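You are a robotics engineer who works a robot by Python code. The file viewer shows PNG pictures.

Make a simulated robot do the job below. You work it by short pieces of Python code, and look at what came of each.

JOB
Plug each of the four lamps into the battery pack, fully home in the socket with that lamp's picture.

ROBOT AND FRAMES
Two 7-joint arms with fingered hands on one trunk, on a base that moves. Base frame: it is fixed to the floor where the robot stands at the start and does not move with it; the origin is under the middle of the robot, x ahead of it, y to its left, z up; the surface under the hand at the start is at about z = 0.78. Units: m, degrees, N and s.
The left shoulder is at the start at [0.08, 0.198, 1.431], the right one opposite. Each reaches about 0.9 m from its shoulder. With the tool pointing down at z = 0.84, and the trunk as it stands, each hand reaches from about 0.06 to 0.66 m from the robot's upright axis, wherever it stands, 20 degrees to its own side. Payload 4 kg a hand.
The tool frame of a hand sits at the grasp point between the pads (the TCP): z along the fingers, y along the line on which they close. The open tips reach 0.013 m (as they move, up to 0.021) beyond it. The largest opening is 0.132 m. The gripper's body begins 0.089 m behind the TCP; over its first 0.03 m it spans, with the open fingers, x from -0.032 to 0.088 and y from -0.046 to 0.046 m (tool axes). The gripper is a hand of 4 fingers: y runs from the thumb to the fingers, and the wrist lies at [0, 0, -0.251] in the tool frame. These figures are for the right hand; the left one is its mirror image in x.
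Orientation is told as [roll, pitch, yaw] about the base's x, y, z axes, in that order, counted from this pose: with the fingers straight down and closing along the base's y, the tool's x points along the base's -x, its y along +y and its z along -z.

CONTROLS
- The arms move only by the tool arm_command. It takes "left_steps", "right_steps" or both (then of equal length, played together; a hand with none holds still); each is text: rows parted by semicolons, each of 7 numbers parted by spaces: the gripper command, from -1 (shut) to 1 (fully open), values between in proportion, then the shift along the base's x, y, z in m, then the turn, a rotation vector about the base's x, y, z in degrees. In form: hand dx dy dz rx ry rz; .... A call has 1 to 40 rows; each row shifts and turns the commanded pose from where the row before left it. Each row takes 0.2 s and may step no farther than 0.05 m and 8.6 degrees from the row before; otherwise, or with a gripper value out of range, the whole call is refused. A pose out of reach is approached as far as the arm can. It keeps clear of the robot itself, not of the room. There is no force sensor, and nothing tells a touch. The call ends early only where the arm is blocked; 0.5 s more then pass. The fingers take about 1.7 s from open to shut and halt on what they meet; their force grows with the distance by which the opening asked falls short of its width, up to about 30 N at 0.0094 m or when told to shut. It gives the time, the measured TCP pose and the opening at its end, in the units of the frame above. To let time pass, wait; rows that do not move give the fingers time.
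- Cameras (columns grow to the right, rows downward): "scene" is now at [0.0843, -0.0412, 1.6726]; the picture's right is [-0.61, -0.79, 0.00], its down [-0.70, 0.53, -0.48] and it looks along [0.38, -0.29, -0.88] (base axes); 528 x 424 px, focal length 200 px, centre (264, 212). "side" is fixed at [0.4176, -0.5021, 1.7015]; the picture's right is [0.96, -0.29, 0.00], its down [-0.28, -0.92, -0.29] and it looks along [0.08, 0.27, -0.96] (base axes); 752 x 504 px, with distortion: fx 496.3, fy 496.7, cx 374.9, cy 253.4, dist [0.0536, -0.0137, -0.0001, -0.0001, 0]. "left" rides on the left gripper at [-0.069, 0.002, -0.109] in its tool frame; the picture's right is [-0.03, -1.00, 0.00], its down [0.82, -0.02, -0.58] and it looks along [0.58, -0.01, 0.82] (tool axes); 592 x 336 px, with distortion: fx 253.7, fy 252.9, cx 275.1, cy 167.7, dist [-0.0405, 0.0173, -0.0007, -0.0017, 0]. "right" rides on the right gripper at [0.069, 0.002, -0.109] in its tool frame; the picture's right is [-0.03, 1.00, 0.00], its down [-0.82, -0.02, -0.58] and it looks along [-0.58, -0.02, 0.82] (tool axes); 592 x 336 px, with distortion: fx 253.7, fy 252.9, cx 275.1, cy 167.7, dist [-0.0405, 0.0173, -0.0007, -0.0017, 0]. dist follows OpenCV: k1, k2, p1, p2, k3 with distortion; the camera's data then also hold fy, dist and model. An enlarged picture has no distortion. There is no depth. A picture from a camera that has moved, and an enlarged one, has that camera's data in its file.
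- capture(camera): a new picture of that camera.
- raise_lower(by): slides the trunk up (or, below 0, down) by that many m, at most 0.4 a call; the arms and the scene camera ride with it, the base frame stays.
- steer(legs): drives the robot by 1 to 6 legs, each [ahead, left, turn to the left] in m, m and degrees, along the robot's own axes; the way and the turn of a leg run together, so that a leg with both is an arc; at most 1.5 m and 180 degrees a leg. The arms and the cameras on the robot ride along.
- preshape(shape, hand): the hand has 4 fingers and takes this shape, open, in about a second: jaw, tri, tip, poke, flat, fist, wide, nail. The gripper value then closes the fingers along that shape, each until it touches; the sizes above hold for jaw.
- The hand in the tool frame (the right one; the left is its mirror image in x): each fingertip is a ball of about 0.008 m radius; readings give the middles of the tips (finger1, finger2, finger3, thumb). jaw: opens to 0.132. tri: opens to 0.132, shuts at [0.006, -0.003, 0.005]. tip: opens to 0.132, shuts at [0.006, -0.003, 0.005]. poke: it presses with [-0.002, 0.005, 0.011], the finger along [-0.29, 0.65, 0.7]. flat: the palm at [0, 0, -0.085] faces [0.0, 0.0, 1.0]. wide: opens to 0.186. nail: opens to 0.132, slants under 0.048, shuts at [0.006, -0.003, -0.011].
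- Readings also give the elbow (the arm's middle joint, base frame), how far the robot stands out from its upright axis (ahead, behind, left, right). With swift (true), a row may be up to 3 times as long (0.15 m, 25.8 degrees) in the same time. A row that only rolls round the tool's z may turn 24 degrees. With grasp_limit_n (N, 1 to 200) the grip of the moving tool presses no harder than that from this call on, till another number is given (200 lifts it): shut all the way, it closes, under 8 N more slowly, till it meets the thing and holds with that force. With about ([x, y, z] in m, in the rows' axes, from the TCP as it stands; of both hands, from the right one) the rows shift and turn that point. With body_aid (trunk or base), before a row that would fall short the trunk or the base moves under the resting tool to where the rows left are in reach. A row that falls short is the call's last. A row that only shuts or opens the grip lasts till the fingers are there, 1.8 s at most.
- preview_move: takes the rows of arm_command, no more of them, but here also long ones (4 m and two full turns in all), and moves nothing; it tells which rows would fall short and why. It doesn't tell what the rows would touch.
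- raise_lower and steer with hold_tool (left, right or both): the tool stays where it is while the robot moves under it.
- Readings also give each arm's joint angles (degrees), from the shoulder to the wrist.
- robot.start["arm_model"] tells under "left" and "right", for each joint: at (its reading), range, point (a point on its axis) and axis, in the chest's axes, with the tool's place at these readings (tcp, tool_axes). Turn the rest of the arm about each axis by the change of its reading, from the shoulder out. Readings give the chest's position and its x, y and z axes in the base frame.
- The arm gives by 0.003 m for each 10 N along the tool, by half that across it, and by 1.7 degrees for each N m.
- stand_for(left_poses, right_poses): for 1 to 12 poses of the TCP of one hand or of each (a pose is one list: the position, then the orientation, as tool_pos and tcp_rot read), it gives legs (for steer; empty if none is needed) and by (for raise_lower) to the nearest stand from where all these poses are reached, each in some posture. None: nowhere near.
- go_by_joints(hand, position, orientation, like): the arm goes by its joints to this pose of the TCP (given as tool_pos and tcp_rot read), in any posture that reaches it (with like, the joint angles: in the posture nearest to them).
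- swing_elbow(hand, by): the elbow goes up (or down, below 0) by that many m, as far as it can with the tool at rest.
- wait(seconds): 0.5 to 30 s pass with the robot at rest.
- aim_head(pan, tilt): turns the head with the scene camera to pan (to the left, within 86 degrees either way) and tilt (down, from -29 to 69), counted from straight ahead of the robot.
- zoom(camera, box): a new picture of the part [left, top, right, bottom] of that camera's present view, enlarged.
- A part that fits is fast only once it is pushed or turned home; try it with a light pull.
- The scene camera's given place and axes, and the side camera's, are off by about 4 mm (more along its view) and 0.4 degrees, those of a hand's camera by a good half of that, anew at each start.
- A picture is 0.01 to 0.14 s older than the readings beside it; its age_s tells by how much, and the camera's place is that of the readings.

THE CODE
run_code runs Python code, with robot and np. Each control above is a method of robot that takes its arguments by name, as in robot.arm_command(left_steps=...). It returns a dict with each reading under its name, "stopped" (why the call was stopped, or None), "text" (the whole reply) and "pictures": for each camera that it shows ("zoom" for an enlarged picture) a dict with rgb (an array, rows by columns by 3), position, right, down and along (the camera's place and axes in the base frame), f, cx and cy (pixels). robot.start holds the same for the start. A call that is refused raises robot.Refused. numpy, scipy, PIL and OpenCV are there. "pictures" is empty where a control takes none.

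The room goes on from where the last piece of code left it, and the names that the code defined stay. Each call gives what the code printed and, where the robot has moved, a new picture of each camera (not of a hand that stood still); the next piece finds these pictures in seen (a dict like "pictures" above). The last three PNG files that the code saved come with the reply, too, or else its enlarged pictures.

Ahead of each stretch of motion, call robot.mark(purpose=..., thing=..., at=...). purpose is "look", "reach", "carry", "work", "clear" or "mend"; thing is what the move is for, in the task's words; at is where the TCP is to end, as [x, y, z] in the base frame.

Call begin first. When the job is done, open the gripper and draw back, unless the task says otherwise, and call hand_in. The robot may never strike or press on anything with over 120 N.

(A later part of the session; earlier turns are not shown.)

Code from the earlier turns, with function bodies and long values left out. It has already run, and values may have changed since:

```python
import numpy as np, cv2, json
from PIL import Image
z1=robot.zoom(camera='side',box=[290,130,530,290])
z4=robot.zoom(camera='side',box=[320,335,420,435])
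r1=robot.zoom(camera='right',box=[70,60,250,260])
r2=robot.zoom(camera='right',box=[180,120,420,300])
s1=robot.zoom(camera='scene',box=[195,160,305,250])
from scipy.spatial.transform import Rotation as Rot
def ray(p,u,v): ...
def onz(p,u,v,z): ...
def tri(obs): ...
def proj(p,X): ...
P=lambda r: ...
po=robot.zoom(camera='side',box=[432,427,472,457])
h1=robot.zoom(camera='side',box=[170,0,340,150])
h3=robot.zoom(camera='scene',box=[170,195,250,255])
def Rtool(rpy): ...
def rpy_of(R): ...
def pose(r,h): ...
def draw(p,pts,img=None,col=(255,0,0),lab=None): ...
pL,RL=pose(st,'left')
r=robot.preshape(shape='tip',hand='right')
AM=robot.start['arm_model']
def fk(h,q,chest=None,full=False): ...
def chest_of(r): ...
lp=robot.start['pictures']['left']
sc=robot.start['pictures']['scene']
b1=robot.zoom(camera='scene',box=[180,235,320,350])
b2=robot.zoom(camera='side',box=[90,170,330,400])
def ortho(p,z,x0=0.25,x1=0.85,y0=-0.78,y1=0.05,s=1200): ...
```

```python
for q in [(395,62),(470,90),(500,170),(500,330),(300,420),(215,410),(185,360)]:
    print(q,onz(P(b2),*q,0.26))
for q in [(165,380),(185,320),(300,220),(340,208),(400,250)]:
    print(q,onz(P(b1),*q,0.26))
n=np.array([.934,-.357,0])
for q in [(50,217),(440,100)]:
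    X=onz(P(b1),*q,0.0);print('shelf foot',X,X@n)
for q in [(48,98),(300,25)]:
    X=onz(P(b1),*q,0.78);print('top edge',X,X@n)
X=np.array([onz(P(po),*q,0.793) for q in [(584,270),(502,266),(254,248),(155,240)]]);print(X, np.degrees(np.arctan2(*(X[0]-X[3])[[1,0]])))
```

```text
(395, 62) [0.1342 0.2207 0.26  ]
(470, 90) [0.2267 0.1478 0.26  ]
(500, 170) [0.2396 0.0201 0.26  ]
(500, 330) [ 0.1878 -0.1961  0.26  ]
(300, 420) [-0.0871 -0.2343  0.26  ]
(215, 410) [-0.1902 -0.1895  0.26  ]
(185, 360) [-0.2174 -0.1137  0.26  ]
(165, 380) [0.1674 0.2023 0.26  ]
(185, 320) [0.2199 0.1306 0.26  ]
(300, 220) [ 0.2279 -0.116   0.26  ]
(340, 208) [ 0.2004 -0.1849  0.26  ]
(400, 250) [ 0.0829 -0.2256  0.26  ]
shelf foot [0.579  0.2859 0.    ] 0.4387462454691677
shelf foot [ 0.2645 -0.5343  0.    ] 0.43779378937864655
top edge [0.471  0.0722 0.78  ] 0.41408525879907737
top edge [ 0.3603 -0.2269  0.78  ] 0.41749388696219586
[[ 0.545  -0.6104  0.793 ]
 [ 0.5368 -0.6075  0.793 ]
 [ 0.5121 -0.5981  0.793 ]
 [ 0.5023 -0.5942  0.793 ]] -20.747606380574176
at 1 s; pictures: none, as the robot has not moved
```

```python
U=np.array([0,0,1.])
def hv(a): return np.array([np.cos(np.radians(a)),np.sin(np.radians(a)),0])
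def mk(x,z): return np.stack([x,np.cross(z,x),z],1)
SG={'right':1,'left':-1}
def Rgrasp(h,az,al):
    t=hv(az);s,c=np.sin(np.radians(al)),np.cos(np.radians(al))
    return mk(SG[h]*(-c*t-s*U),s*t-c*U)
def Rins(h,az,al):
    t=hv(az);s,c=np.sin(np.radians(al)),np.cos(np.radians(al))
    return mk(SG[h]*(s*t+c*U),c*t-s*U)
def pinch(h): return np.array([0.018*SG[h],0,0.005])
def rodr(a,th):
    K=np.array([[0,-a[2],a[1]],[a[2],0,-a[0]],[-a[1],a[0],0]]);return np.eye(3)+np.sin(th)*K+(1-np.cos(th))*K@K
MM={h:dict(a=np.array([np.array(a)/np.linalg.norm(a) for a in AM[h]['axis']]),p=np.array(AM[h]['point']),at=np.array(AM[h]['at']),tcp=np.array(AM[h]['tcp']),R=Rot.from_matrix(np.array(AM[h]['tool_axes']).T).as_matrix(),rg=np.array(AM[h]['range'])) for h in AM}
def fk2(h,q):
    m=MM[h];R=np.eye(3);t=np.zeros(3);pts=np.zeros((7,3));axs=np.zeros((7,3))
    for i in range(7):
        a=m['a'][i];p=m['p'][i];pts[i]=R@p+t;axs[i]=R@a
        Ri=rodr(a,np.radians(q[i]-m['at'][i]));t=R@(p-Ri@p)+t;R=R@Ri
    return R@m['tcp']+t,R@m['R'],pts,axs
def ik(h,p,R,q0,chest,it=60,null=0.15):
    c,C=chest;p=C.T@(p-c);R=C.T@R;q=np.array(q0,float);rg=MM[h]['rg'];mid=rg.mean(1);hw=(rg[:,1]-rg[:,0])/2
    for k in range(it):
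        pp,RR_,pts,axs=fk2(h,q)
        e=np.r_[p-pp,0.25*Rot.from_matrix(R@RR_.T).as_rotvec()]
        J=np.vstack([np.cross(axs,pp-pts).T,0.25*axs.T])
        u=(q-mid)/hw;w=1/(1+30*np.abs(u)**12)
        Jw=J*w;Ji=Jw.T@np.linalg.inv(Jw@J.T+1e-5*np.eye(6))
        dq=Ji@e
        if k<it-8: dq=dq+(np.eye(7)-Ji@J)@(-null*u**5)
        dq=np.degrees(dq);dq*=min(1,20/max(1e-9,np.abs(dq).max()))
        q=np.clip(q+dq,rg[:,0],rg[:,1])
    pp,RR_,pts,axs=fk2(h,q)
    err=np.linalg.norm(np.r_[p-pp,0.25*Rot.from_matrix(R@RR_.T).as_rotvec()])
    return q,err,np.min(np.minimum(q-rg[:,0],rg[:,1]-q))
def chest_at(x,y,hd,z): return np.array([x,y,z]),rodr(U,np.radians(hd))
PL={'pump':(np.array([0.4785,-0.1297,0.795]),-128.2),'moon':(np.array([0.674,-0.3055,0.795]),68.3),'cat':(np.array([0.4598,-0.4746,0.795]),148.7),'owl':(np.array([0.5177,-0.6002,0.795]),-20.7)}
SK={'moon':np.array([0.4604,-0.3792,0.8265]),'cat':np.array([0.5058,-0.4087,0.8265]),'owl':np.array([0.551,-0.4382,0.8265]),'pump':np.array([0.5962,-0.4681,0.8265])}
rng=np.random.default_rng(0)
def sols(h,p,R,chest,n=10):
    out=[]
    for i in range(n):
        q0=np.array([0,10,30,50,0,0,0.]);q0[4:]=rng.uniform(-140,140,3)
        q,e,m=ik(h,p,R,q0,chest,it=45)
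        if e<1e-3 and not any(np.abs(q[4:]-o[0][4:]).max()<40 for o in out): out.append((q,m))
    return out
import time;t0=time.time()
for B in [(0.08,-0.12,-21,1.28),(0.02,-0.28,-21,1.28),(0.07,-0.12,10,1.28)]:
    ch=chest_at(*B);print('BASE',B)
    for h in ['right','left']:
        for k in PL:
            R=Rgrasp(h,PL[k][1],50);p=PL[k][0]-R@pinch(h)
            a=sols(h,p,R,ch,6)
            R=Rins(h,57,50);p=SK[k]+[0,0,.02]-R@pinch(h)
            b=sols(h,p,R,ch,6)
            print(h,k,'G',[(np.round(q).astype(int).tolist(),round(m)) for q,m in a],'I',[(np.round(q).astype(int).tolist(),round(m)) for q,m in b])
print(time.time()-t0)
```

```text
BASE (0.08, -0.12, -21, 1.28)
right pump G [] I [([14, 19, 26, 53, 81, -119, 44], 45)]
right moon G [([-5, 34, 27, 13, -154, 90, -35], 10), ([-5, 43, -7, 47, 80, -97, -151], 19)] I [([14, -34, 70, 61, 81, -120, 44], 25)]
right cat G [] I [([14, -22, 73, 43, 78, -115, 39], 22)]
right owl G [([17, -41, 92, 26, -163, 36, 47], 1), ([17, -19, 34, 82, 33, -59, -97], 47)] I [([14, -6, 65, 33, 77, -113, 37], 30)]
left pump G [([18, -27, 74, 38, 101, -146, -150], 18)] I []
left moon G [] I [([-55, 47, 16, 16, 99, 137, -10], 14), ([-55, 47, 16, 16, 22, -136, -87], 14)]
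left cat G [] I []
left owl G [] I []
BASE (0.02, -0.28, -21, 1.28)
right pump G [] I [([-6, 10, 44, 41, 68, -98, 47], 39)]
right moon G [] I [([-15, -31, 64, 66, 65, -97, 57], 31)]
right cat G [] I [([-11, -20, 63, 55, 67, -98, 53], 32)]
right owl G [([-13, -13, 20, 93, 3, -60, -57], 46), ([-13, -9, 12, 98, 151, 62, 90], 13)] I [([-8, -4, 50, 53, 69, -101, 52], 45)]
left pump G [([39, -2, 72, 5, 140, 158, -122], 3), ([39, -2, 71, 7, 99, -160, -162], 4)] I [([-35, 67, -12, 19, 107, 112, -9], 14), ([-35, 67, -12, 19, 0, -112, -116], 14)]
left moon G [([-18, 70, -18, 11, -16, -102, 63], 8)] I [([-43, -7, 75, 18, 16, -135, -103], 16), ([-43, -7, 75, 18, 94, 136, -24], 16)]
left cat G [] I [([-40, 9, 58, 19, 13, -133, -107], 17), ([-40, 9, 58, 19, 95, 133, -25], 17)]
left owl G [([-45, 5, 32, 55, -21, -69, -14], 53)] I [([-37, 28, 35, 22, 98, 128, -24], 20), ([-37, 28, 35, 22, 9, -128, -112], 20)]
BASE (0.07, -0.12, 10, 1.28)
right pump G [] I [([55, -7, 68, 30, 81, -122, 33], 27)]
right moon G [([33, 1, 65, 11, -160, 99, -41], 4), ([33, 18, 6, 71, 89, -115, -138], 32)] I [([62, -48, 76, 68, 90, -135, 40], 18)]
right cat G [] I [([59, -37, 79, 52, 86, -130, 37], 16)]
right owl G [([65, -53, 87, 46, -154, 50, 22], 8), ([65, -32, 44, 84, 49, -65, -116], 34)] I [([57, -23, 77, 38, 83, -125, 35], 18), ([57, 14, -7, 104, 159, 153, 120], 5)]
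left pump G [] I []
left moon G [] I []
left cat G [] I []
left owl G [] I []
12.54814624786377
at 1 s; pictures: none, as the robot has not moved
```

```python
nrm=hv(-20.9);tan=hv(69.1)
def base_xy(dist,s): return nrm*(0.414-dist)+tan*s
for dist in (0.27,0.30):
  for hd in (-21,-6):
    for s in (-0.2,-0.1):
      for z in (1.13,1.2,1.28,1.36):
        b=base_xy(dist,s);ch=chest_at(b[0],b[1],hd,z);o=[]
        for al in (45,50):
            R=Rgrasp('right',PL['cat'][1],al);p=PL['cat'][0]-R@pinch('right')
            a=sols('right',p,R,ch,5);o.append([(np.round(q).astype(int).tolist(),round(m)) for q,m in a][:1])
        print(dist,hd,s,z,b[:2],o)
R=Rgrasp('right',PL['cat'][1],50);p=PL['cat'][0]-R@pinch('right')
print(robot.stand_for(right_poses=[list(p)+list(rpy_of(R))])['text'])
```

```text
0.27 -21 -0.2 1.13 [ 0.0632 -0.2382] [[], []]
0.27 -21 -0.2 1.2 [ 0.0632 -0.2382] [[], []]
0.27 -21 -0.2 1.28 [ 0.0632 -0.2382] [[], [([-9, 55, 5, 6, 134, 150, -133], 4)]]
0.27 -21 -0.2 1.36 [ 0.0632 -0.2382] [[], []]
0.27 -21 -0.1 1.13 [ 0.0989 -0.1448] [[], []]
0.27 -21 -0.1 1.2 [ 0.0989 -0.1448] [[], []]
0.27 -21 -0.1 1.28 [ 0.0989 -0.1448] [[([1, 34, 36, 2, 118, 159, -150], 0)], [([2, 49, 15, 2, 120, 156, -148], 0)]]
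0.27 -21 -0.1 1.36 [ 0.0989 -0.1448] [[], []]
0.27 -6 -0.2 1.13 [ 0.0632 -0.2382] [[], []]
0.27 -6 -0.2 1.2 [ 0.0632 -0.2382] [[], []]
0.27 -6 -0.2 1.28 [ 0.0632 -0.2382] [[([8, 14, 59, 2, 120, 163, -145], 0)], []]
0.27 -6 -0.2 1.36 [ 0.0632 -0.2382] [[([8, 27, 31, 8, 66, -139, 160], 6)], [([8, 45, 5, 8, 64, -136, 156], 6)]]
0.27 -6 -0.1 1.13 [ 0.0989 -0.1448] [[], []]
0.27 -6 -0.1 1.2 [ 0.0989 -0.1448] [[], []]
0.27 -6 -0.1 1.28 [ 0.0989 -0.1448] [[], []]
0.27 -6 -0.1 1.36 [ 0.0989 -0.1448] [[([20, 25, 31, 9, 61, -143, 152], 7)], [([20, 42, 8, 11, 61, -143, 151], 9)]]
0.3 -21 -0.2 1.13 [ 0.0352 -0.2275] [[], []]
0.3 -21 -0.2 1.2 [ 0.0352 -0.2275] [[], [([-8, 83, -21, 3, 76, -149, 169], 1)]]
0.3 -21 -0.2 1.28 [ 0.0352 -0.2275] [[([-9, 64, -12, 18, 74, -147, 169], 3)], []]
0.3 -21 -0.2 1.36 [ 0.0352 -0.2275] [[], []]
0.3 -21 -0.1 1.13 [ 0.0708 -0.1341] [[], []]
0.3 -21 -0.1 1.2 [ 0.0708 -0.1341] [[], []]
0.3 -21 -0.1 1.28 [ 0.0708 -0.1341] [[([1, 55, 6, 7, 127, 148, -141], 5)], []]
0.3 -21 -0.1 1.36 [ 0.0708 -0.1341] [[], []]
0.3 -6 -0.2 1.13 [ 0.0352 -0.2275] [[], []]
0.3 -6 -0.2 1.2 [ 0.0352 -0.2275] [[], []]
0.3 -6 -0.2 1.28 [ 0.0352 -0.2275] [[], [([9, 37, 30, 2, 122, 161, -144], 0)]]
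0.3 -6 -0.2 1.36 [ 0.0352 -0.2275] [[([8, 60, -15, 12, 57, -126, 149], 10)], []]
0.3 -6 -0.1 1.13 [ 0.0708 -0.1341] [[], []]
0.3 -6 -0.1 1.2 [ 0.0708 -0.1341] [[], []]
0.3 -6 -0.1 1.28 [ 0.0708 -0.1341] [[], []]
0.3 -6 -0.1 1.36 [ 0.0708 -0.1341] [[([19, 46, 4, 12, 55, -136, 146], 10)], []]
legs: [[0.075, -0.15, 0.0], [0.0, 0.0, 15.0]]
by: -0.1
at 1 s; pictures: scene, side
```

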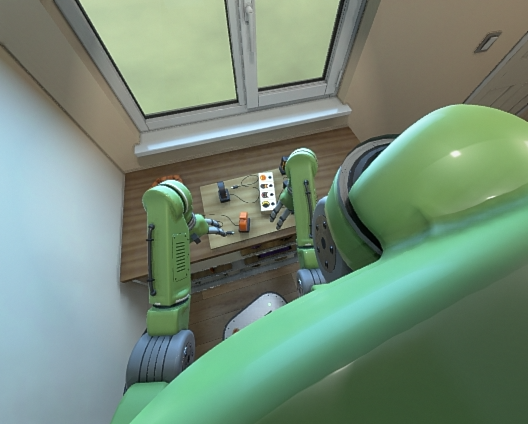

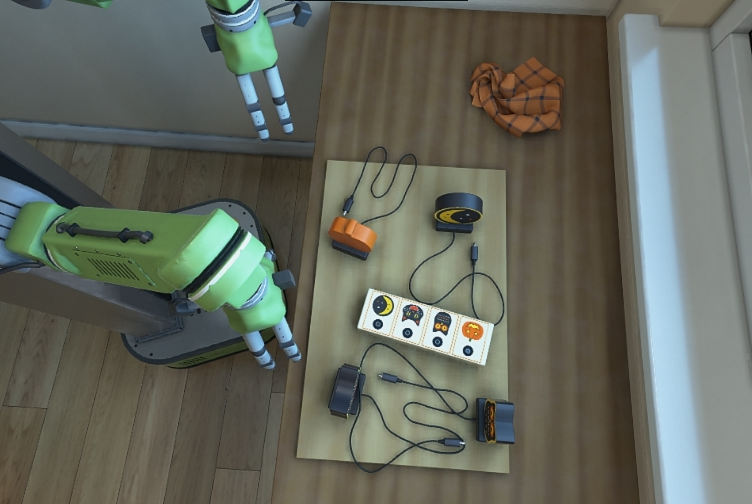

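```python
def best(h,p,R,ch,seeds):
    bb=None
    for q0 in seeds:
        q,e,m=ik(h,p,R,q0,ch,it=50)
        sc_=m if e<1e-3 else -e*1000
        if bb is None or sc_>bb[1]: bb=(q,sc_)
    return bb
seedG={'cat':[[15,40,10,12,60,-140,150]],'pump':[[-30,40,10,12,60,-140,150],[-30,40,10,12,60,-140,-160],[-30,40,10,12,-60,140,0],[-30,40,10,12,120,150,-130]],'moon':[[10,30,0,55,85,-105,-145]],'owl':[[30,-20,34,82,33,-59,-97]]}
for dist in (0.29,):
  for hd in (-10,0,10):
    for s in (-0.12,-0.06,0.0,0.06):
      for z in (1.3,1.36):
        b=base_xy(dist,s);ch=chest_at(b[0],b[1],hd,z);o=[]
        for k in ('cat','pump','moon'):
            R=Rgrasp('right',PL[k][1],48);p=PL[k][0]-R@pinch('right')
            q,m=best('right',p,R,ch,seedG[k]);o.append((k,np.round(q).astype(int).tolist(),round(m)))
        print(hd,s,z,b[:2],o)
```

```text
-10 -0.12 1.3 [ 0.073  -0.1563] [('cat', [12, 36, 29, 2, 73, -154, 165], 0), ('pump', [-48, 56, -6, 23, 55, -156, 141], -28), ('moon', [2, 32, -4, 60, 78, -98, -145], 22)]
-10 -0.12 1.36 [ 0.073  -0.1563] [('cat', [12, 59, -15, 15, 53, -131, 144], -13), ('pump', [-49, 47, 5, 18, 38, -139, 124], -62), ('moon', [2, 40, -10, 43, 75, -85, -162], 10)]
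-10 -0.06 1.3 [ 0.0944 -0.1003] [('cat', [19, 39, 25, 3, 68, -155, 158], 1), ('pump', [-45, 46, 14, 7, 48, -150, 135], 5), ('moon', [9, 31, -4, 62, 81, -106, -146], 22)]
-10 -0.06 1.36 [ 0.0944 -0.1003] [('cat', [19, 49, -13, 33, 63, -151, 153], -19), ('pump', [-45, 60, -26, 32, 113, 141, -160], -22), ('moon', [9, 38, -10, 46, 77, -93, -162], 10)]
-10 0.0 1.3 [ 0.1158 -0.0442] [('cat', [25, 48, 13, 5, 60, -151, 149], 3), ('pump', [-41, 20, 48, 4, 52, -158, 137], 2), ('moon', [16, 32, -5, 62, 85, -113, -147], 21)]
-10 0.0 1.36 [ 0.1158 -0.0442] [('cat', [25, 64, -19, 11, 42, -129, 132], -23), ('pump', [-41, 32, 21, 12, 40, -142, 126], 10), ('moon', [16, 39, -10, 45, 79, -99, -164], 8)]
-10 0.06 1.3 [0.1372 0.0118] [('cat', [31, 63, -15, 20, 55, -151, 143], -5), ('pump', [-37, 2, 66, 4, 48, -158, 132], 2), ('moon', [23, 34, -6, 59, 87, -119, -149], 20)]
-10 0.06 1.36 [0.1372 0.0118] [('cat', [31, 56, -22, 35, 50, -148, 137], -35), ('pump', [-37, 10, 45, 11, 38, -145, 123], 9), ('moon', [23, 42, -11, 40, 79, -103, -169], 3)]
0 -0.12 1.3 [ 0.073  -0.1563] [('cat', [25, 22, 46, 2, 79, -163, 170], -4), ('pump', [-40, 60, -12, 19, 107, 151, -165], -4), ('moon', [15, 24, -2, 70, 80, -104, -141], 24)]
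0 -0.12 1.36 [ 0.073  -0.1563] [('cat', [25, 36, 18, 9, 61, -143, 152], 7), ('pump', [-40, 60, -9, 8, 129, 127, -143], -35), ('moon', [15, 29, -8, 58, 77, -93, -156], 16)]
0 -0.06 1.3 [ 0.0944 -0.1003] [('cat', [32, 26, 42, 2, 73, -162, 163], -2), ('pump', [-37, 26, 41, 3, 56, -158, 143], 1), ('moon', [22, 24, -2, 71, 85, -112, -142], 24)]
0 -0.06 1.36 [ 0.0944 -0.1003] [('cat', [32, 42, 9, 11, 55, -141, 144], 9), ('pump', [-37, 42, 7, 13, 42, -140, 129], 11), ('moon', [22, 29, -8, 59, 79, -100, -157], 15)]
0 0.0 1.3 [ 0.1158 -0.0442] [('cat', [38, 33, 33, 2, 63, -158, 152], 0), ('pump', [-33, 7, 63, 2, 55, -161, 141], 0), ('moon', [29, 25, -3, 70, 88, -119, -143], 23)]
0 0.0 1.36 [ 0.1158 -0.0442] [('cat', [38, 63, -26, 22, 45, -135, 134], -7), ('pump', [-33, 15, 42, 10, 44, -147, 130], 8), ('moon', [29, 30, -9, 57, 82, -107, -159], 13)]
0 0.06 1.3 [0.1372 0.0118] [('cat', [44, 46, 15, 6, 52, -151, 140], 4), ('pump', [-28, -10, 78, 4, 49, -158, 133], 2), ('moon', [36, 28, -4, 66, 92, -126, -145], 22)]
0 0.06 1.36 [0.1372 0.0118] [('cat', [44, 58, -25, 34, 46, -145, 134], -21), ('pump', [-28, -2, 59, 11, 39, -146, 124], 9), ('moon', [36, 34, -9, 52, 83, -112, -163], 9)]
10 -0.12 1.3 [ 0.073  -0.1563] [('cat', [38, 14, 57, 2, 78, -164, 169], -20), ('pump', [-31, 34, 32, 3, 58, -157, 146], 1), ('moon', [28, 18, -1, 77, 83, -110, -139], 25)]
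10 -0.12 1.36 [ 0.073  -0.1563] [('cat', [38, 23, 34, 8, 62, -147, 152], 6), ('pump', [-31, 63, -24, 20, 122, 134, -149], -8), ('moon', [28, 23, -6, 66, 79, -99, -153], 19)]
10 -0.06 1.3 [ 0.0944 -0.1003] [('cat', [45, 18, 52, 2, 72, -164, 161], -12), ('pump', [-27, 11, 58, 2, 62, -164, 148], 0), ('moon', [35, 18, -1, 77, 88, -118, -139], 25)]
10 -0.06 1.36 [ 0.0944 -0.1003] [('cat', [45, 29, 26, 9, 55, -146, 145], 7), ('pump', [-27, 20, 36, 10, 48, -147, 135], 8), ('moon', [35, 23, -7, 66, 82, -106, -154], 18)]
10 0.0 1.3 [ 0.1158 -0.0442] [('cat', [52, 26, 42, 2, 62, -160, 150], 0), ('pump', [-23, -6, 76, 2, 56, -161, 142], 0), ('moon', [43, 20, -1, 74, 92, -126, -140], 25)]
10 0.0 1.36 [ 0.1158 -0.0442] [('cat', [52, 41, 9, 12, 47, -141, 135], 10), ('pump', [-23, 1, 56, 9, 45, -148, 131], 7), ('moon', [43, 25, -8, 64, 84, -113, -156], 16)]
10 0.06 1.3 [0.1372 0.0118] [('cat', [58, 37, 26, 5, 52, -154, 138], 3), ('pump', [-18, -22, 88, 6, 48, -156, 132], 4), ('moon', [50, 23, 0, 69, 96, -133, -142], 26)]
10 0.06 1.36 [0.1372 0.0118] [('cat', [58, 42, 7, 16, 41, -141, 128], -16), ('pump', [-18, -14, 70, 12, 39, -145, 124], 10), ('moon', [50, 30, -9, 59, 85, -119, -160], 12)]
at 1 s; pictures: none, as the robot has not moved
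```

```python
def RinsB(az): return mk(U,hv(az))
pB=np.array([-0.018,0,0.005])
for B in [(0.094,-0.10,0,1.36),(0.094,-0.10,0,1.28),(0.0,-0.1,0,1.28)]:
    ch=chest_at(*B);print(B)
    R=Rgrasp('right',68.3,0);p=PL['moon'][0]-R@pB
    print(' G',[(np.round(q).astype(int).tolist(),round(m)) for q,m in sols('right',p,R,ch,8)])
    for az in (-20,-35,-50,-60):
        R=RinsB(az);p=SK['moon']+[0,0,.016]-R@pB
        print(' I',az,[(np.round(q).astype(int).tolist(),round(m)) for q,m in sols('right',p,R,ch,10)])
# dark box on the hand
for a,b in [((195,93),(137,284)),((229,176),(181,341))]:
    X,e=tri([(P(h1),*a),(P(h3),*b)]);print(RL.T@(X-pL),e)
hb=robot.zoom(camera='side',box=[190,0,320,90])
hc=robot.zoom(camera='scene',box=[180,220,215,255])
```

```text
(0.094, -0.1, 0, 1.36)
 G [([3, 20, 19, 50, 34, -108, -127], 45), ([3, 30, -4, 65, 144, 112, -18], 20)]
 I -20 [([-7, -36, -2, 92, -126, -51, -108], 24), ([-7, -37, -1, 91, 26, 51, 46], 25)]
 I -35 [([-40, -30, 0, 89, 54, 92, 5], 26), ([-40, -38, 16, 78, -71, -92, -118], 28)]
 I -50 [([-43, -24, 7, 79, 54, 113, -9], 33), ([-43, -31, 21, 69, -51, -113, -113], 35)]
 I -60 [([-41, -19, 9, 72, 52, 124, -16], 35), ([-41, -23, 19, 66, -41, -124, -108], 40)]
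(0.094, -0.1, 0, 1.28)
 G [([3, 9, 48, 38, 40, -118, -121], 36), ([3, 15, 30, 56, 135, 127, -26], 29)]
 I -20 [([-6, -42, -7, 115, 40, 41, 35], 19), ([-7, -42, -7, 115, -119, -41, -124], 19)]
 I -35 [([-40, -40, 5, 106, -68, -90, -134], 26), ([-40, -37, -1, 110, 58, 90, -7], 25)]
 I -50 [([-43, -34, 14, 96, 53, 113, -23], 32), ([-43, -38, 22, 91, -52, -113, -127], 28)]
 I -60 [([-41, -37, 34, 77, -43, -126, -120], 29), ([-41, -27, 14, 91, 48, 126, -32], 38)]
(0.0, -0.1, 0, 1.28)
 G [([2, 86, -25, 3, 159, 75, -2], 1)]
 I -20 [([-2, -34, 5, 103, 49, 31, 28], 31), ([-2, -40, 17, 96, -117, -32, -133], 26)]
 I -35 [([-21, -34, 19, 91, 62, 67, -1], 32)]
 I -50 [([-28, -16, 4, 93, 60, 93, -18], 30), ([-28, -40, 54, 55, -66, -94, -132], 26)]
 I -60 [([-29, -31, 56, 45, -56, -108, -125], 35), ([-29, -24, 37, 63, 55, 108, -20], 42)]
[ 0.0427  0.002  -0.1463] [0.006789245436246704, 0.006789245436246583]
[ 0.0465  0.0041 -0.0963] [0.004212803573209083, 0.004212803573208975]
at 1 s; pictures: 031_zoom.png, 032_zoom.png
```

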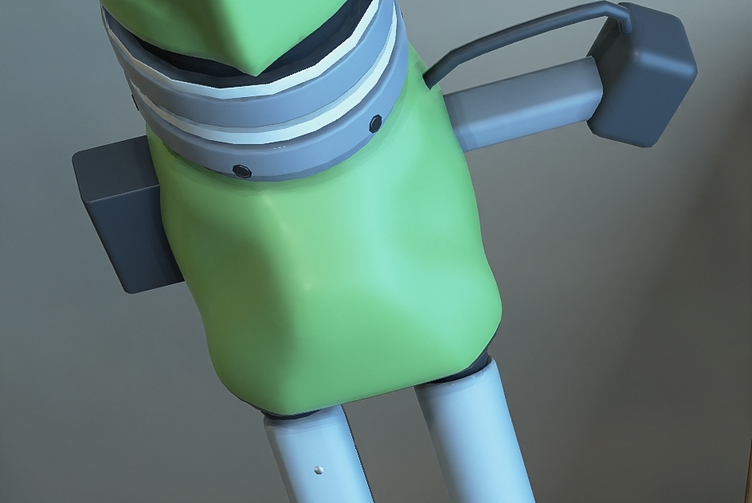

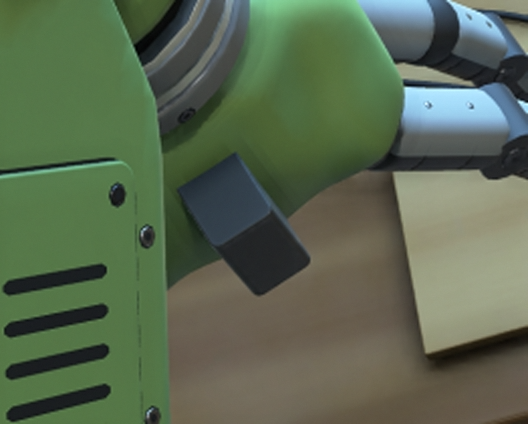

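```python
def TP(kind,k,az=None,al=50,d=0.017):
    if kind=='GB': R=Rgrasp('right',PL[k][1],0);return PL[k][0]-R@pB,R
    if kind=='GA': R=Rgrasp('right',PL[k][1],al);return PL[k][0]-R@pinch('right'),R
    if kind=='IB': R=RinsB(az);return SK[k]+[0,0,d]-R@pB,R
    if kind=='IA': R=Rins('right',az,al);return SK[k]+[0,0,d]-R@pinch('right'),R
tests=[('GB','cat',None,[[20,0,30,70,50,-130,120],[20,0,30,70,50,-130,-160],[20,0,30,70,140,130,-90]]),('IB','cat',-33,[[-20,-30,10,90,-70,-70,-120]]),('GB','moon',None,[[3,20,19,50,34,-108,-127]]),('IB','moon',-33,[[-20,-30,10,90,-70,-70,-120]]),
 ('GA','owl',None,seedG['owl']),('IA','owl',57,[[20,0,50,40,77,-113,37]]),('GA','pump',None,seedG['pump'][:1]),('IA','pump',50,[[20,0,50,40,77,-113,37]])]
for B in [(0.08,-0.04,0,1.33),(0.10,-0.04,0,1.33),(0.10,-0.04,0,1.36),(0.11,0,0,1.35),(0.06,-0.04,0,1.33)]:
    ch=chest_at(*B);print(B)
    for kind,k,az,sd in tests:
        q,m=best('right',*TP(kind,k,az),ch,sd);print('   ',kind,k,np.round(q).astype(int).tolist(),round(m))
ch=chest_at(0.10,-0.04,0,1.35)
print([(np.round(q).astype(int).tolist(),round(m)) for q,m in sols('right',*TP('GB','cat'),ch,12)])
print([(np.round(q).astype(int).tolist(),round(m)) for q,m in sols('right',*TP('IB','cat',-33),ch,12)])
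```

```text
(0.08, -0.04, 0, 1.33)
    GB cat [38, -17, 62, 47, 37, -112, 120] 33
    IB cat [14, -28, 0, 95, -130, -35, -118] 26
    GB moon [10, 26, 15, 52, 37, -113, -131] 41
    IB moon [2, -35, -1, 98, -115, -48, -122] 25
    GA owl [58, -7, 17, 81, 52, -62, -122] 43
    IA owl [50, 0, 55, 28, 78, -118, 23] 26
    GA pump [-30, 25, 35, 7, 45, -151, 131] 5
    IA pump [49, 12, 41, 32, 76, -112, 26] 30
(0.1, -0.04, 0, 1.33)
    GB cat [40, -21, 63, 50, 37, -113, 119] 32
    IB cat [16, -30, -2, 97, -135, -35, -113] 24
    GB moon [10, 19, 21, 54, 38, -115, -130] 42
    IB moon [2, -37, -3, 100, -117, -48, -119] 23
    GA owl [61, -8, 16, 84, 55, -65, -124] 42
    IA owl [52, -4, 60, 27, 78, -120, 22] 25
    GA pump [-31, 18, 44, 6, 48, -154, 134] 4
    IA pump [51, 7, 46, 31, 76, -113, 26] 29
(0.1, -0.04, 0, 1.36)
    GB cat [40, -15, 49, 58, 36, -112, 118] 46
    IB cat [16, -27, -2, 89, -139, -40, -106] 24
    GB moon [10, 24, 10, 56, 35, -109, -133] 36
    IB moon [2, -34, -1, 91, -120, -52, -113] 25
    GA owl [61, -4, 8, 82, 55, -60, -129] 34
    IA owl [52, -1, 51, 30, 76, -116, 18] 28
    GA pump [-31, 24, 30, 10, 42, -146, 129] 8
    IA pump [51, 11, 37, 33, 74, -110, 22] 31
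(0.11, 0, 0, 1.35)
    GB cat [45, -11, 48, 55, 37, -113, 113] 47
    IB cat [35, -56, 86, 6, -164, -64, -71] -8
    GB moon [15, 24, 9, 60, 37, -113, -136] 35
    IB moon [37, -66, 86, 14, -164, -67, -69] -14
    GA owl [65, 2, 7, 78, 58, -64, -131] 33
    IA owl [56, 7, 47, 27, 77, -120, 17] 25
    GA pump [-28, 10, 48, 9, 41, -149, 127] 7
    IA pump [54, 19, 31, 31, 75, -113, 20] 29
(0.06, -0.04, 0, 1.33)
    GB cat [36, -13, 60, 44, 36, -112, 121] 35
    IB cat [12, -27, 2, 92, -126, -35, -122] 28
    GB moon [9, 33, 8, 48, 35, -109, -132] 34
    IB moon [1, -34, 2, 96, -114, -47, -125] 28
    GA owl [55, -5, 18, 78, 50, -60, -121] 44
    IA owl [48, 5, 50, 29, 78, -117, 24] 27
    GA pump [-29, 34, 22, 9, 41, -148, 128] 7
    IA pump [47, 17, 35, 33, 75, -110, 26] 31
[([40, -8, 32, 73, 139, 121, -140], 25), ([40, -17, 55, 55, 37, -112, 118], 40)]
[([16, -29, 0, 91, 23, 38, 52], 26), ([16, -28, -3, 92, -138, -38, -108], 23)]
at 1 s; pictures: none, as the robot has not moved
```

```python
robot.mark(purpose='reach',thing='plug of the cat lamp',at=[0.473,-0.482,0.80])
r=robot.preshape(shape='jaw',hand='right')
r=robot.steer(legs=[[0.07,-0.04,0]])
print(r['stopped'],r['robot x, y, heading'],r['right_tool_pos'])
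r=robot.raise_lower(by=-0.08,hold_tool='both')
print(r['text'])
```

```text
None [0.0677, -0.0406, -0.0] [0.3853, -0.38, 1.0036]
time_s: 5.1
left_tool_pos: [0.4597, -0.0564, 1.0447]
left_tcp_rot: [0.1, 0.2, 0.1]
left_grip_width: 0.1318
left_shape: jaw
left_fingertips: [[-0.0179, 0.0734, 0.0053], [0.0181, 0.0738, 0.0055], [0.0177, -0.0741, 0.0044], [-0.0183, -0.0736, 0.0049]]
left_joint angles: [-34.7, -22.5, 72.3, 67.6, 107.7, 161.9, -127.6]
left_elbow: [0.2198, 0.1088, 1.1886]
right_tool_pos: [0.3831, -0.377, 1.0045]
right_tcp_rot: [0.1, 0.2, 0.0]
right_grip_width: 0.1315
right_shape: jaw
right_fingertips: [[0.0179, 0.0745, 0.0054], [-0.0181, 0.0739, 0.0051], [-0.0178, -0.0741, 0.0053], [0.0182, -0.0747, 0.005]]
right_joint angles: [31.1, -39.9, 59.5, 97.8, 71.5, -161.0, -49.5]
right_elbow: [0.1343, -0.2263, 1.1474]
right hand out of reach, approached as far as the arm can: row 1
trunk travel left (down, up): [-0.83, 0.01]
robot x, y, heading: [0.0673, -0.0404, -0.0]
stands out: [0.485, 0.275, 0.314, 0.421]
chest position: [0.0728, -0.0422, 1.4225]
chest axes: [[1.0, 0.0, -0.0023], [0.0, 1.0, 0.0013], [0.0023, -0.0013, 1.0]]
head pan, tilt: [-37.4, 61.1]
at 5 s; pictures: scene, right, left, side
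```

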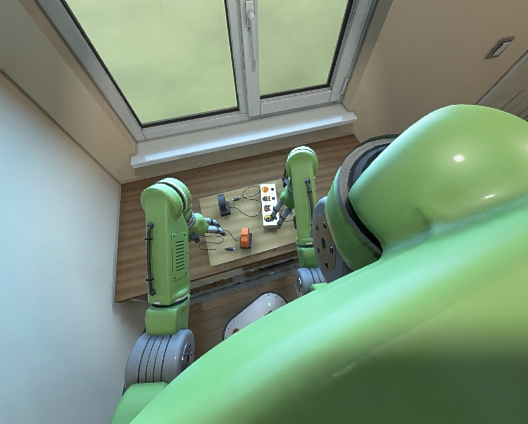

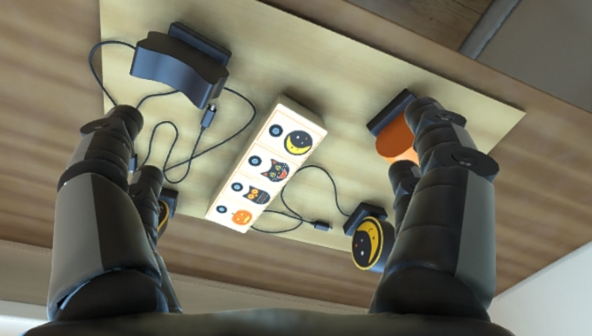

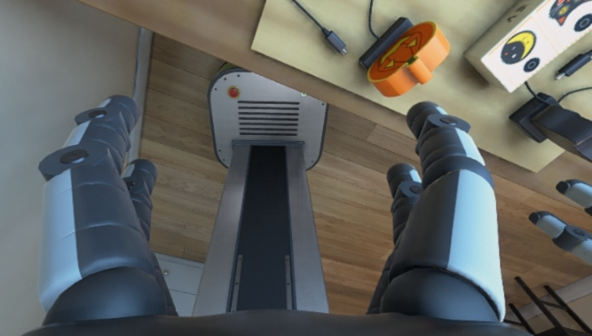

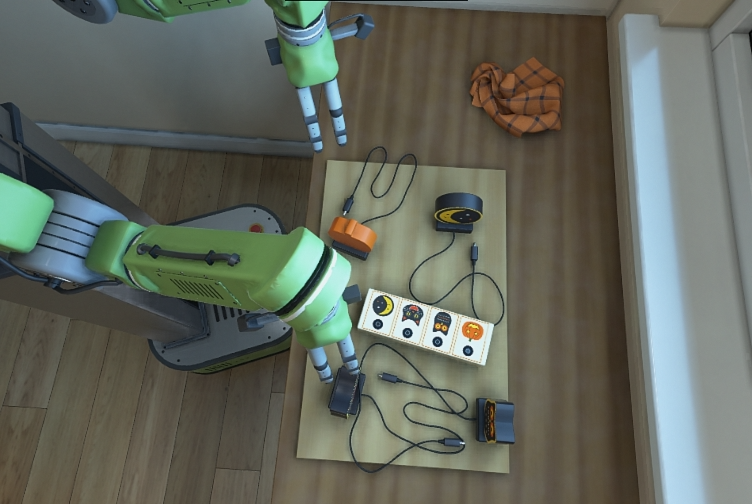

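```python
last=r
v1a=robot.zoom(camera='right',box=[200,90,340,240])
v1b=robot.zoom(camera='right',box=[170,85,260,150])
v1c=robot.zoom(camera='left',box=[460,0,592,110])
def sstep(n):
    # gentle start and end
    w=np.ones(n)
    if n>=4: w[0]=w[-1]=0.55
    return np.r_[0,np.cumsum(w)/w.sum()]
def fmt(rows): return '; '.join(' '.join('%.5f'%x for x in row) for row in rows)
def rows_from(poses,grips):
    out=[]
    for (p0,Ra),(p1,Rb),g in zip(poses[:-1],poses[1:],grips):
        out.append([g,*(p1-p0),*np.degrees(Rot.from_matrix(Rb@Ra.T).as_rotvec())])
    return np.array(out)
def gv(w): return float(np.clip(2*w/0.132-1,-1,1))
def line(p0,Ra,p1,Rb,n,about=np.zeros(3),rv=None):
    rv=Rot.from_matrix(Rb@Ra.T).as_rotvec() if rv is None else rv
    a0=p0+Ra@about;a1=p1+Rb@about;out=[]
    for s in sstep(n):
        R=Rot.from_rotvec(rv*s).as_matrix()@Ra;out.append((a0+(a1-a0)*s-R@about,R))
    return out
p0,Ra=pose(last,'right')
Rb=Rgrasp('right',148.7,0);p1=np.array([0.4727,-0.4825,0.93])
rv=Rot.from_matrix(rodr(U,np.radians(-211.3))).as_rotvec()
Rm=Rgrasp('right',-110,0)
pm_=np.array([0.45,-0.46,0.97])
A=line(p0,Ra,pm_,Rm,14)
B=line(pm_,Rm,p1,Rb,13)
rows=rows_from(A+B[1:],[gv(0.03)]*27)
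print(np.abs(rows).max(0))
print(robot.preview_move(right_steps=fmt(rows))['text'])
# left park
pl0,Rl0=pose(last,'left')
def look_R(h,pc,target):
    f=target-pc;f/=np.linalg.norm(f);rt=np.cross(f,U);rt/=np.linalg.norm(rt);up=np.cross(rt,f)
    z=0.8192*f-0.5736*up*1; x=0.5736*f+0.8192*up
    return mk(x if h=='left' else -x,z)
Rl=look_R('left',np.array([0.3,0.15,1.15]),np.array([0.53,-0.42,0.84]))
print(rpy_of(Rl),Rl)
```

```text
[0.5455 0.0051 0.0063 0.0033 0.0198 0.0029 8.3969]
every row is in reach
right fingertips at the last pose, as now bent (base frame): [[0.448, -0.555, 0.927], [0.417, -0.536, 0.927], [0.494, -0.41, 0.927], [0.525, -0.429, 0.927]]
[  0.      28.2364 111.9745] [[ 0.3297 -0.9274  0.177 ]
 [-0.817  -0.3742 -0.4388]
 [ 0.4731  0.     -0.881 ]]
at 5 s; pictures: scene, side, 037_zoom.png, 038_zoom.png, 039_zoom.png
```

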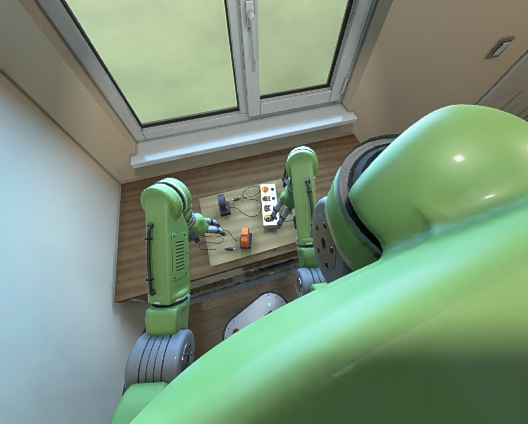

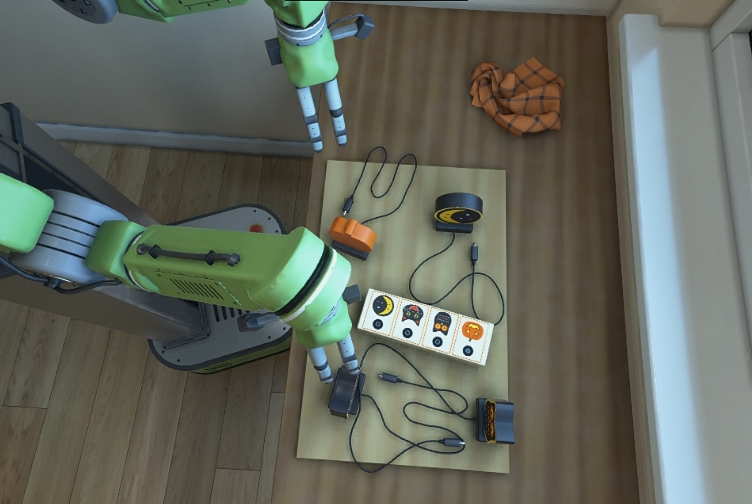

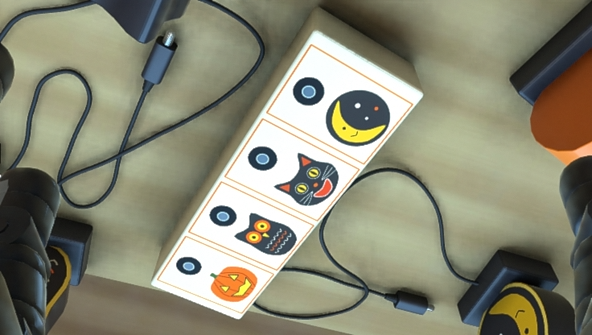

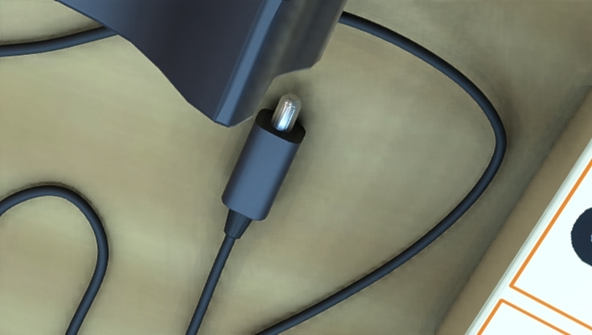

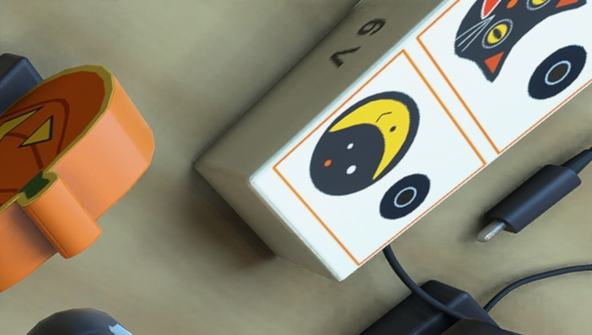

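```python
plp=np.array([0.33,0.08,1.06]);Rl=look_R('left',np.array([0.286,0.183,1.10]),np.array([0.53,-0.42,0.84]))
def smooth_path(keys,n,about=np.zeros(3)):
    pass
# one flowing path for the right hand
n=27;S_=sstep(n);p0,Ra=pose(last,'right');Rb=Rgrasp('right',148.7,0);p1=np.array([0.4727,-0.4825,0.90])
Rres=Rot.from_matrix(Rb@(rodr(U,np.radians(-211.3))@Ra).T).as_rotvec()
path=[]
for s in S_:
    R=Rot.from_rotvec(Rres*s).as_matrix()@rodr(U,np.radians(-211.3*s))@Ra
    sx=1-(1-s)**1.6;p=p0+(p1-p0)*np.array([sx,sx,s**1.3]);path.append((p,R))
rowsR=rows_from(path,[gv(0.024)]*n)
lp_=line(pl0,Rl0,plp,Rl,16);lp_+= [lp_[-1]]*(n-16)
rowsL=rows_from(lp_,[1]*n)
print(np.linalg.norm(rowsR[:,4:],axis=1).max(),np.linalg.norm(rowsL[:,4:],axis=1).max())
pv=robot.preview_move(right_steps=fmt(rowsR),left_steps=fmt(rowsL));print(pv['text'])
if 'every row is in reach' in pv['text']:
    robot.mark(purpose='reach',thing='plug of the cat lamp',at=p1.tolist())
    last=robot.arm_command(right_steps=fmt(rowsR),left_steps=fmt(rowsL));print(last['text'])
    CMD=(p1,Rb)
```

```text
8.095783279131096 7.623804108074088
left hand would fall short: row 14, 15, 16 (row 14: the arm would meet the robot's body; short by 0.013 m and 8.0 degrees; no clear posture reaches the last pose from here; it does with the base 0.0 m ahead and 0.1 to the left; it does with the tool turned by [14.0, 6.0, 0.0] degrees about the base axes; with body_aid the robot looks for a place from which the rows are in reach)
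left fingertips at the last pose, as now bent (base frame): [[0.255, 0.065, 1.047], [0.266, 0.037, 1.066], [0.403, 0.092, 1.066], [0.392, 0.12, 1.047]]
right fingertips at the last pose, as now bent (base frame): [[0.448, -0.555, 0.896], [0.417, -0.536, 0.896], [0.494, -0.41, 0.897], [0.525, -0.428, 0.897]]
at 5 s; pictures: scene, side
```

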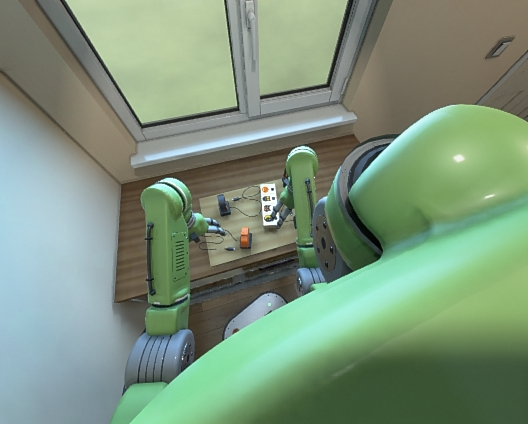

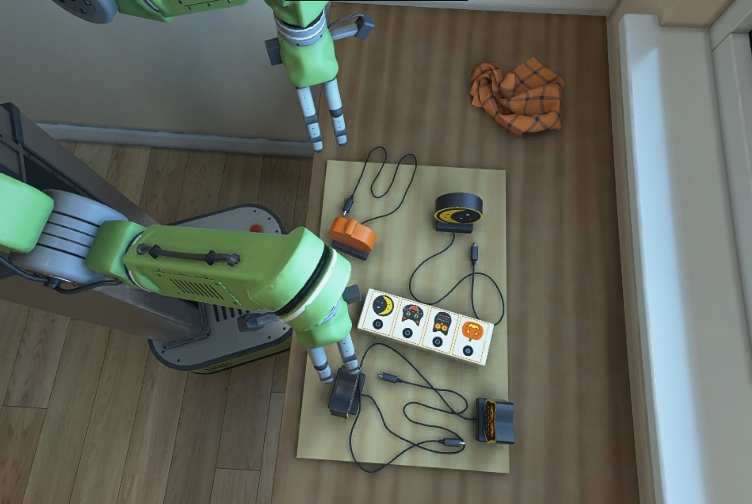

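```python
ok=False
for plp in ([0.37,0.11,1.04],[0.40,0.13,1.04],[0.40,0.13,1.01]):
    plp=np.array(plp);Rl=look_R('left',plp+[-0.04,0.10,0.045],np.array([0.53,-0.42,0.84]))
    lp_=line(pl0,Rl0,plp,Rl,16);lp_+= [lp_[-1]]*(n-16)
    rowsL=rows_from(lp_,[1]*n)
    pv=robot.preview_move(right_steps=fmt(rowsR),left_steps=fmt(rowsL));print(plp,pv['text'][:200])
    if 'every row is in reach' in pv['text']: ok=True;break
if ok:
    robot.mark(purpose='reach',thing='plug of the cat lamp',at=p1.tolist())
    last=robot.arm_command(right_steps=fmt(rowsR),left_steps=fmt(rowsL));print(last['text'])
    CMD=(p1,Rb)
```

```text
[0.37 0.11 1.04] left hand would fall short: row 12, 13, 14, 15, 16 (row 12: the arm would meet the robot's body; short by 0.005 m and 3.0 degrees; no clear posture reaches the last pose from here; it does with the ba
[0.4  0.13 1.04] left hand would fall short: row 12, 13, 14, 15, 16 (row 12: the arm would meet the robot's body; short by 0.011 m and 6.0 degrees; no clear posture reaches the last pose from here; it does with the ba
[0.4  0.13 1.01] every row is in reach
left fingertips at the last pose, as now bent (base frame): [[0.323, 0.123, 0.996], [0.33, 0.095, 1.017], [0.473, 0.133, 1.018], [0.466, 0.16, 0.996]]
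right fingertips at the las
time_s: 11.5
left_tool_pos: [0.3993, 0.1296, 1.0112]
left_tcp_rot: [-0.3, 37.0, 104.5]
left_grip_width: 0.1318
left_shape: jaw
left_fingertips: [[-0.0179, 0.0734, 0.0053], [0.0181, 0.0738, 0.0055], [0.0177, -0.0741, 0.0044], [-0.0183, -0.0736, 0.0049]]
left_joint angles: [30.0, -34.3, 36.5, 112.1, 147.1, 164.0, -70.9]
left_elbow: [0.1028, 0.133, 1.1154]
right_tool_pos: [0.4698, -0.482, 0.9007]
right_tcp_rot: [-0.1, -0.4, 148.3]
right_grip_width: 0.0236
right_shape: jaw
right_fingertips: [[0.0182, 0.0188, 0.0058], [-0.0178, 0.0186, 0.0054], [-0.0182, -0.0207, 0.0046], [0.0177, -0.0201, 0.0047]]
right_joint angles: [37.4, -18.4, 68.6, 40.6, 36.2, -111.2, 120.4]
right_elbow: [0.2297, -0.2974, 1.1856]
left joints allow a turn about the tool's z of: [10.0, -240.0]
right joints allow a turn about the tool's z of: [50.0, -300.0]
trunk travel left (down, up): [-0.83, 0.01]
robot x, y, heading: [0.0673, -0.0403, -0.0]
stands out: [0.487, 0.275, 0.379, 0.507]
chest position: [0.0712, -0.0406, 1.4234]
chest axes: [[1.0, 0.0001, -0.0011], [-0.0001, 1.0, 0.0005], [0.0011, -0.0005, 1.0]]
head pan, tilt: [-37.4, 61.1]
at 12 s; pictures: scene, right, left, side
```

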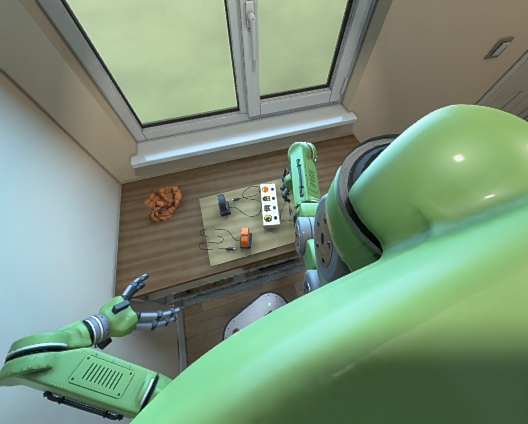

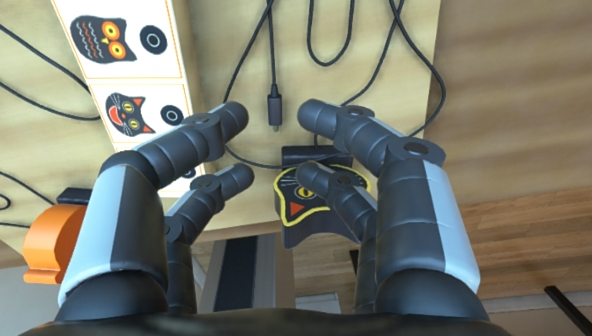

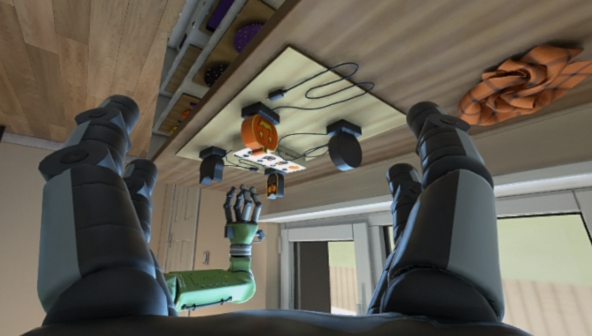

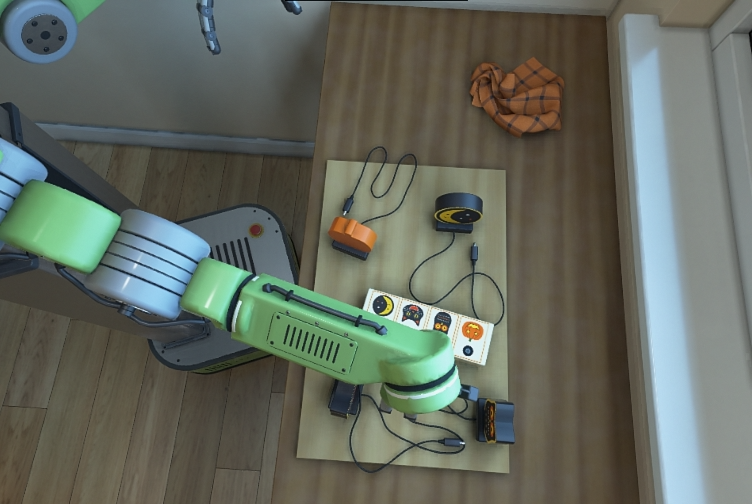

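```python
v2a=robot.zoom(camera='right',box=[226,70,326,140])
v2b=robot.zoom(camera='right',box=[70,10,230,140])
v2c=robot.zoom(camera='left',box=[185,135,305,255])
```

```text
at 12 s; pictures: 049_zoom.png, 050_zoom.png, 051_zoom.png
```

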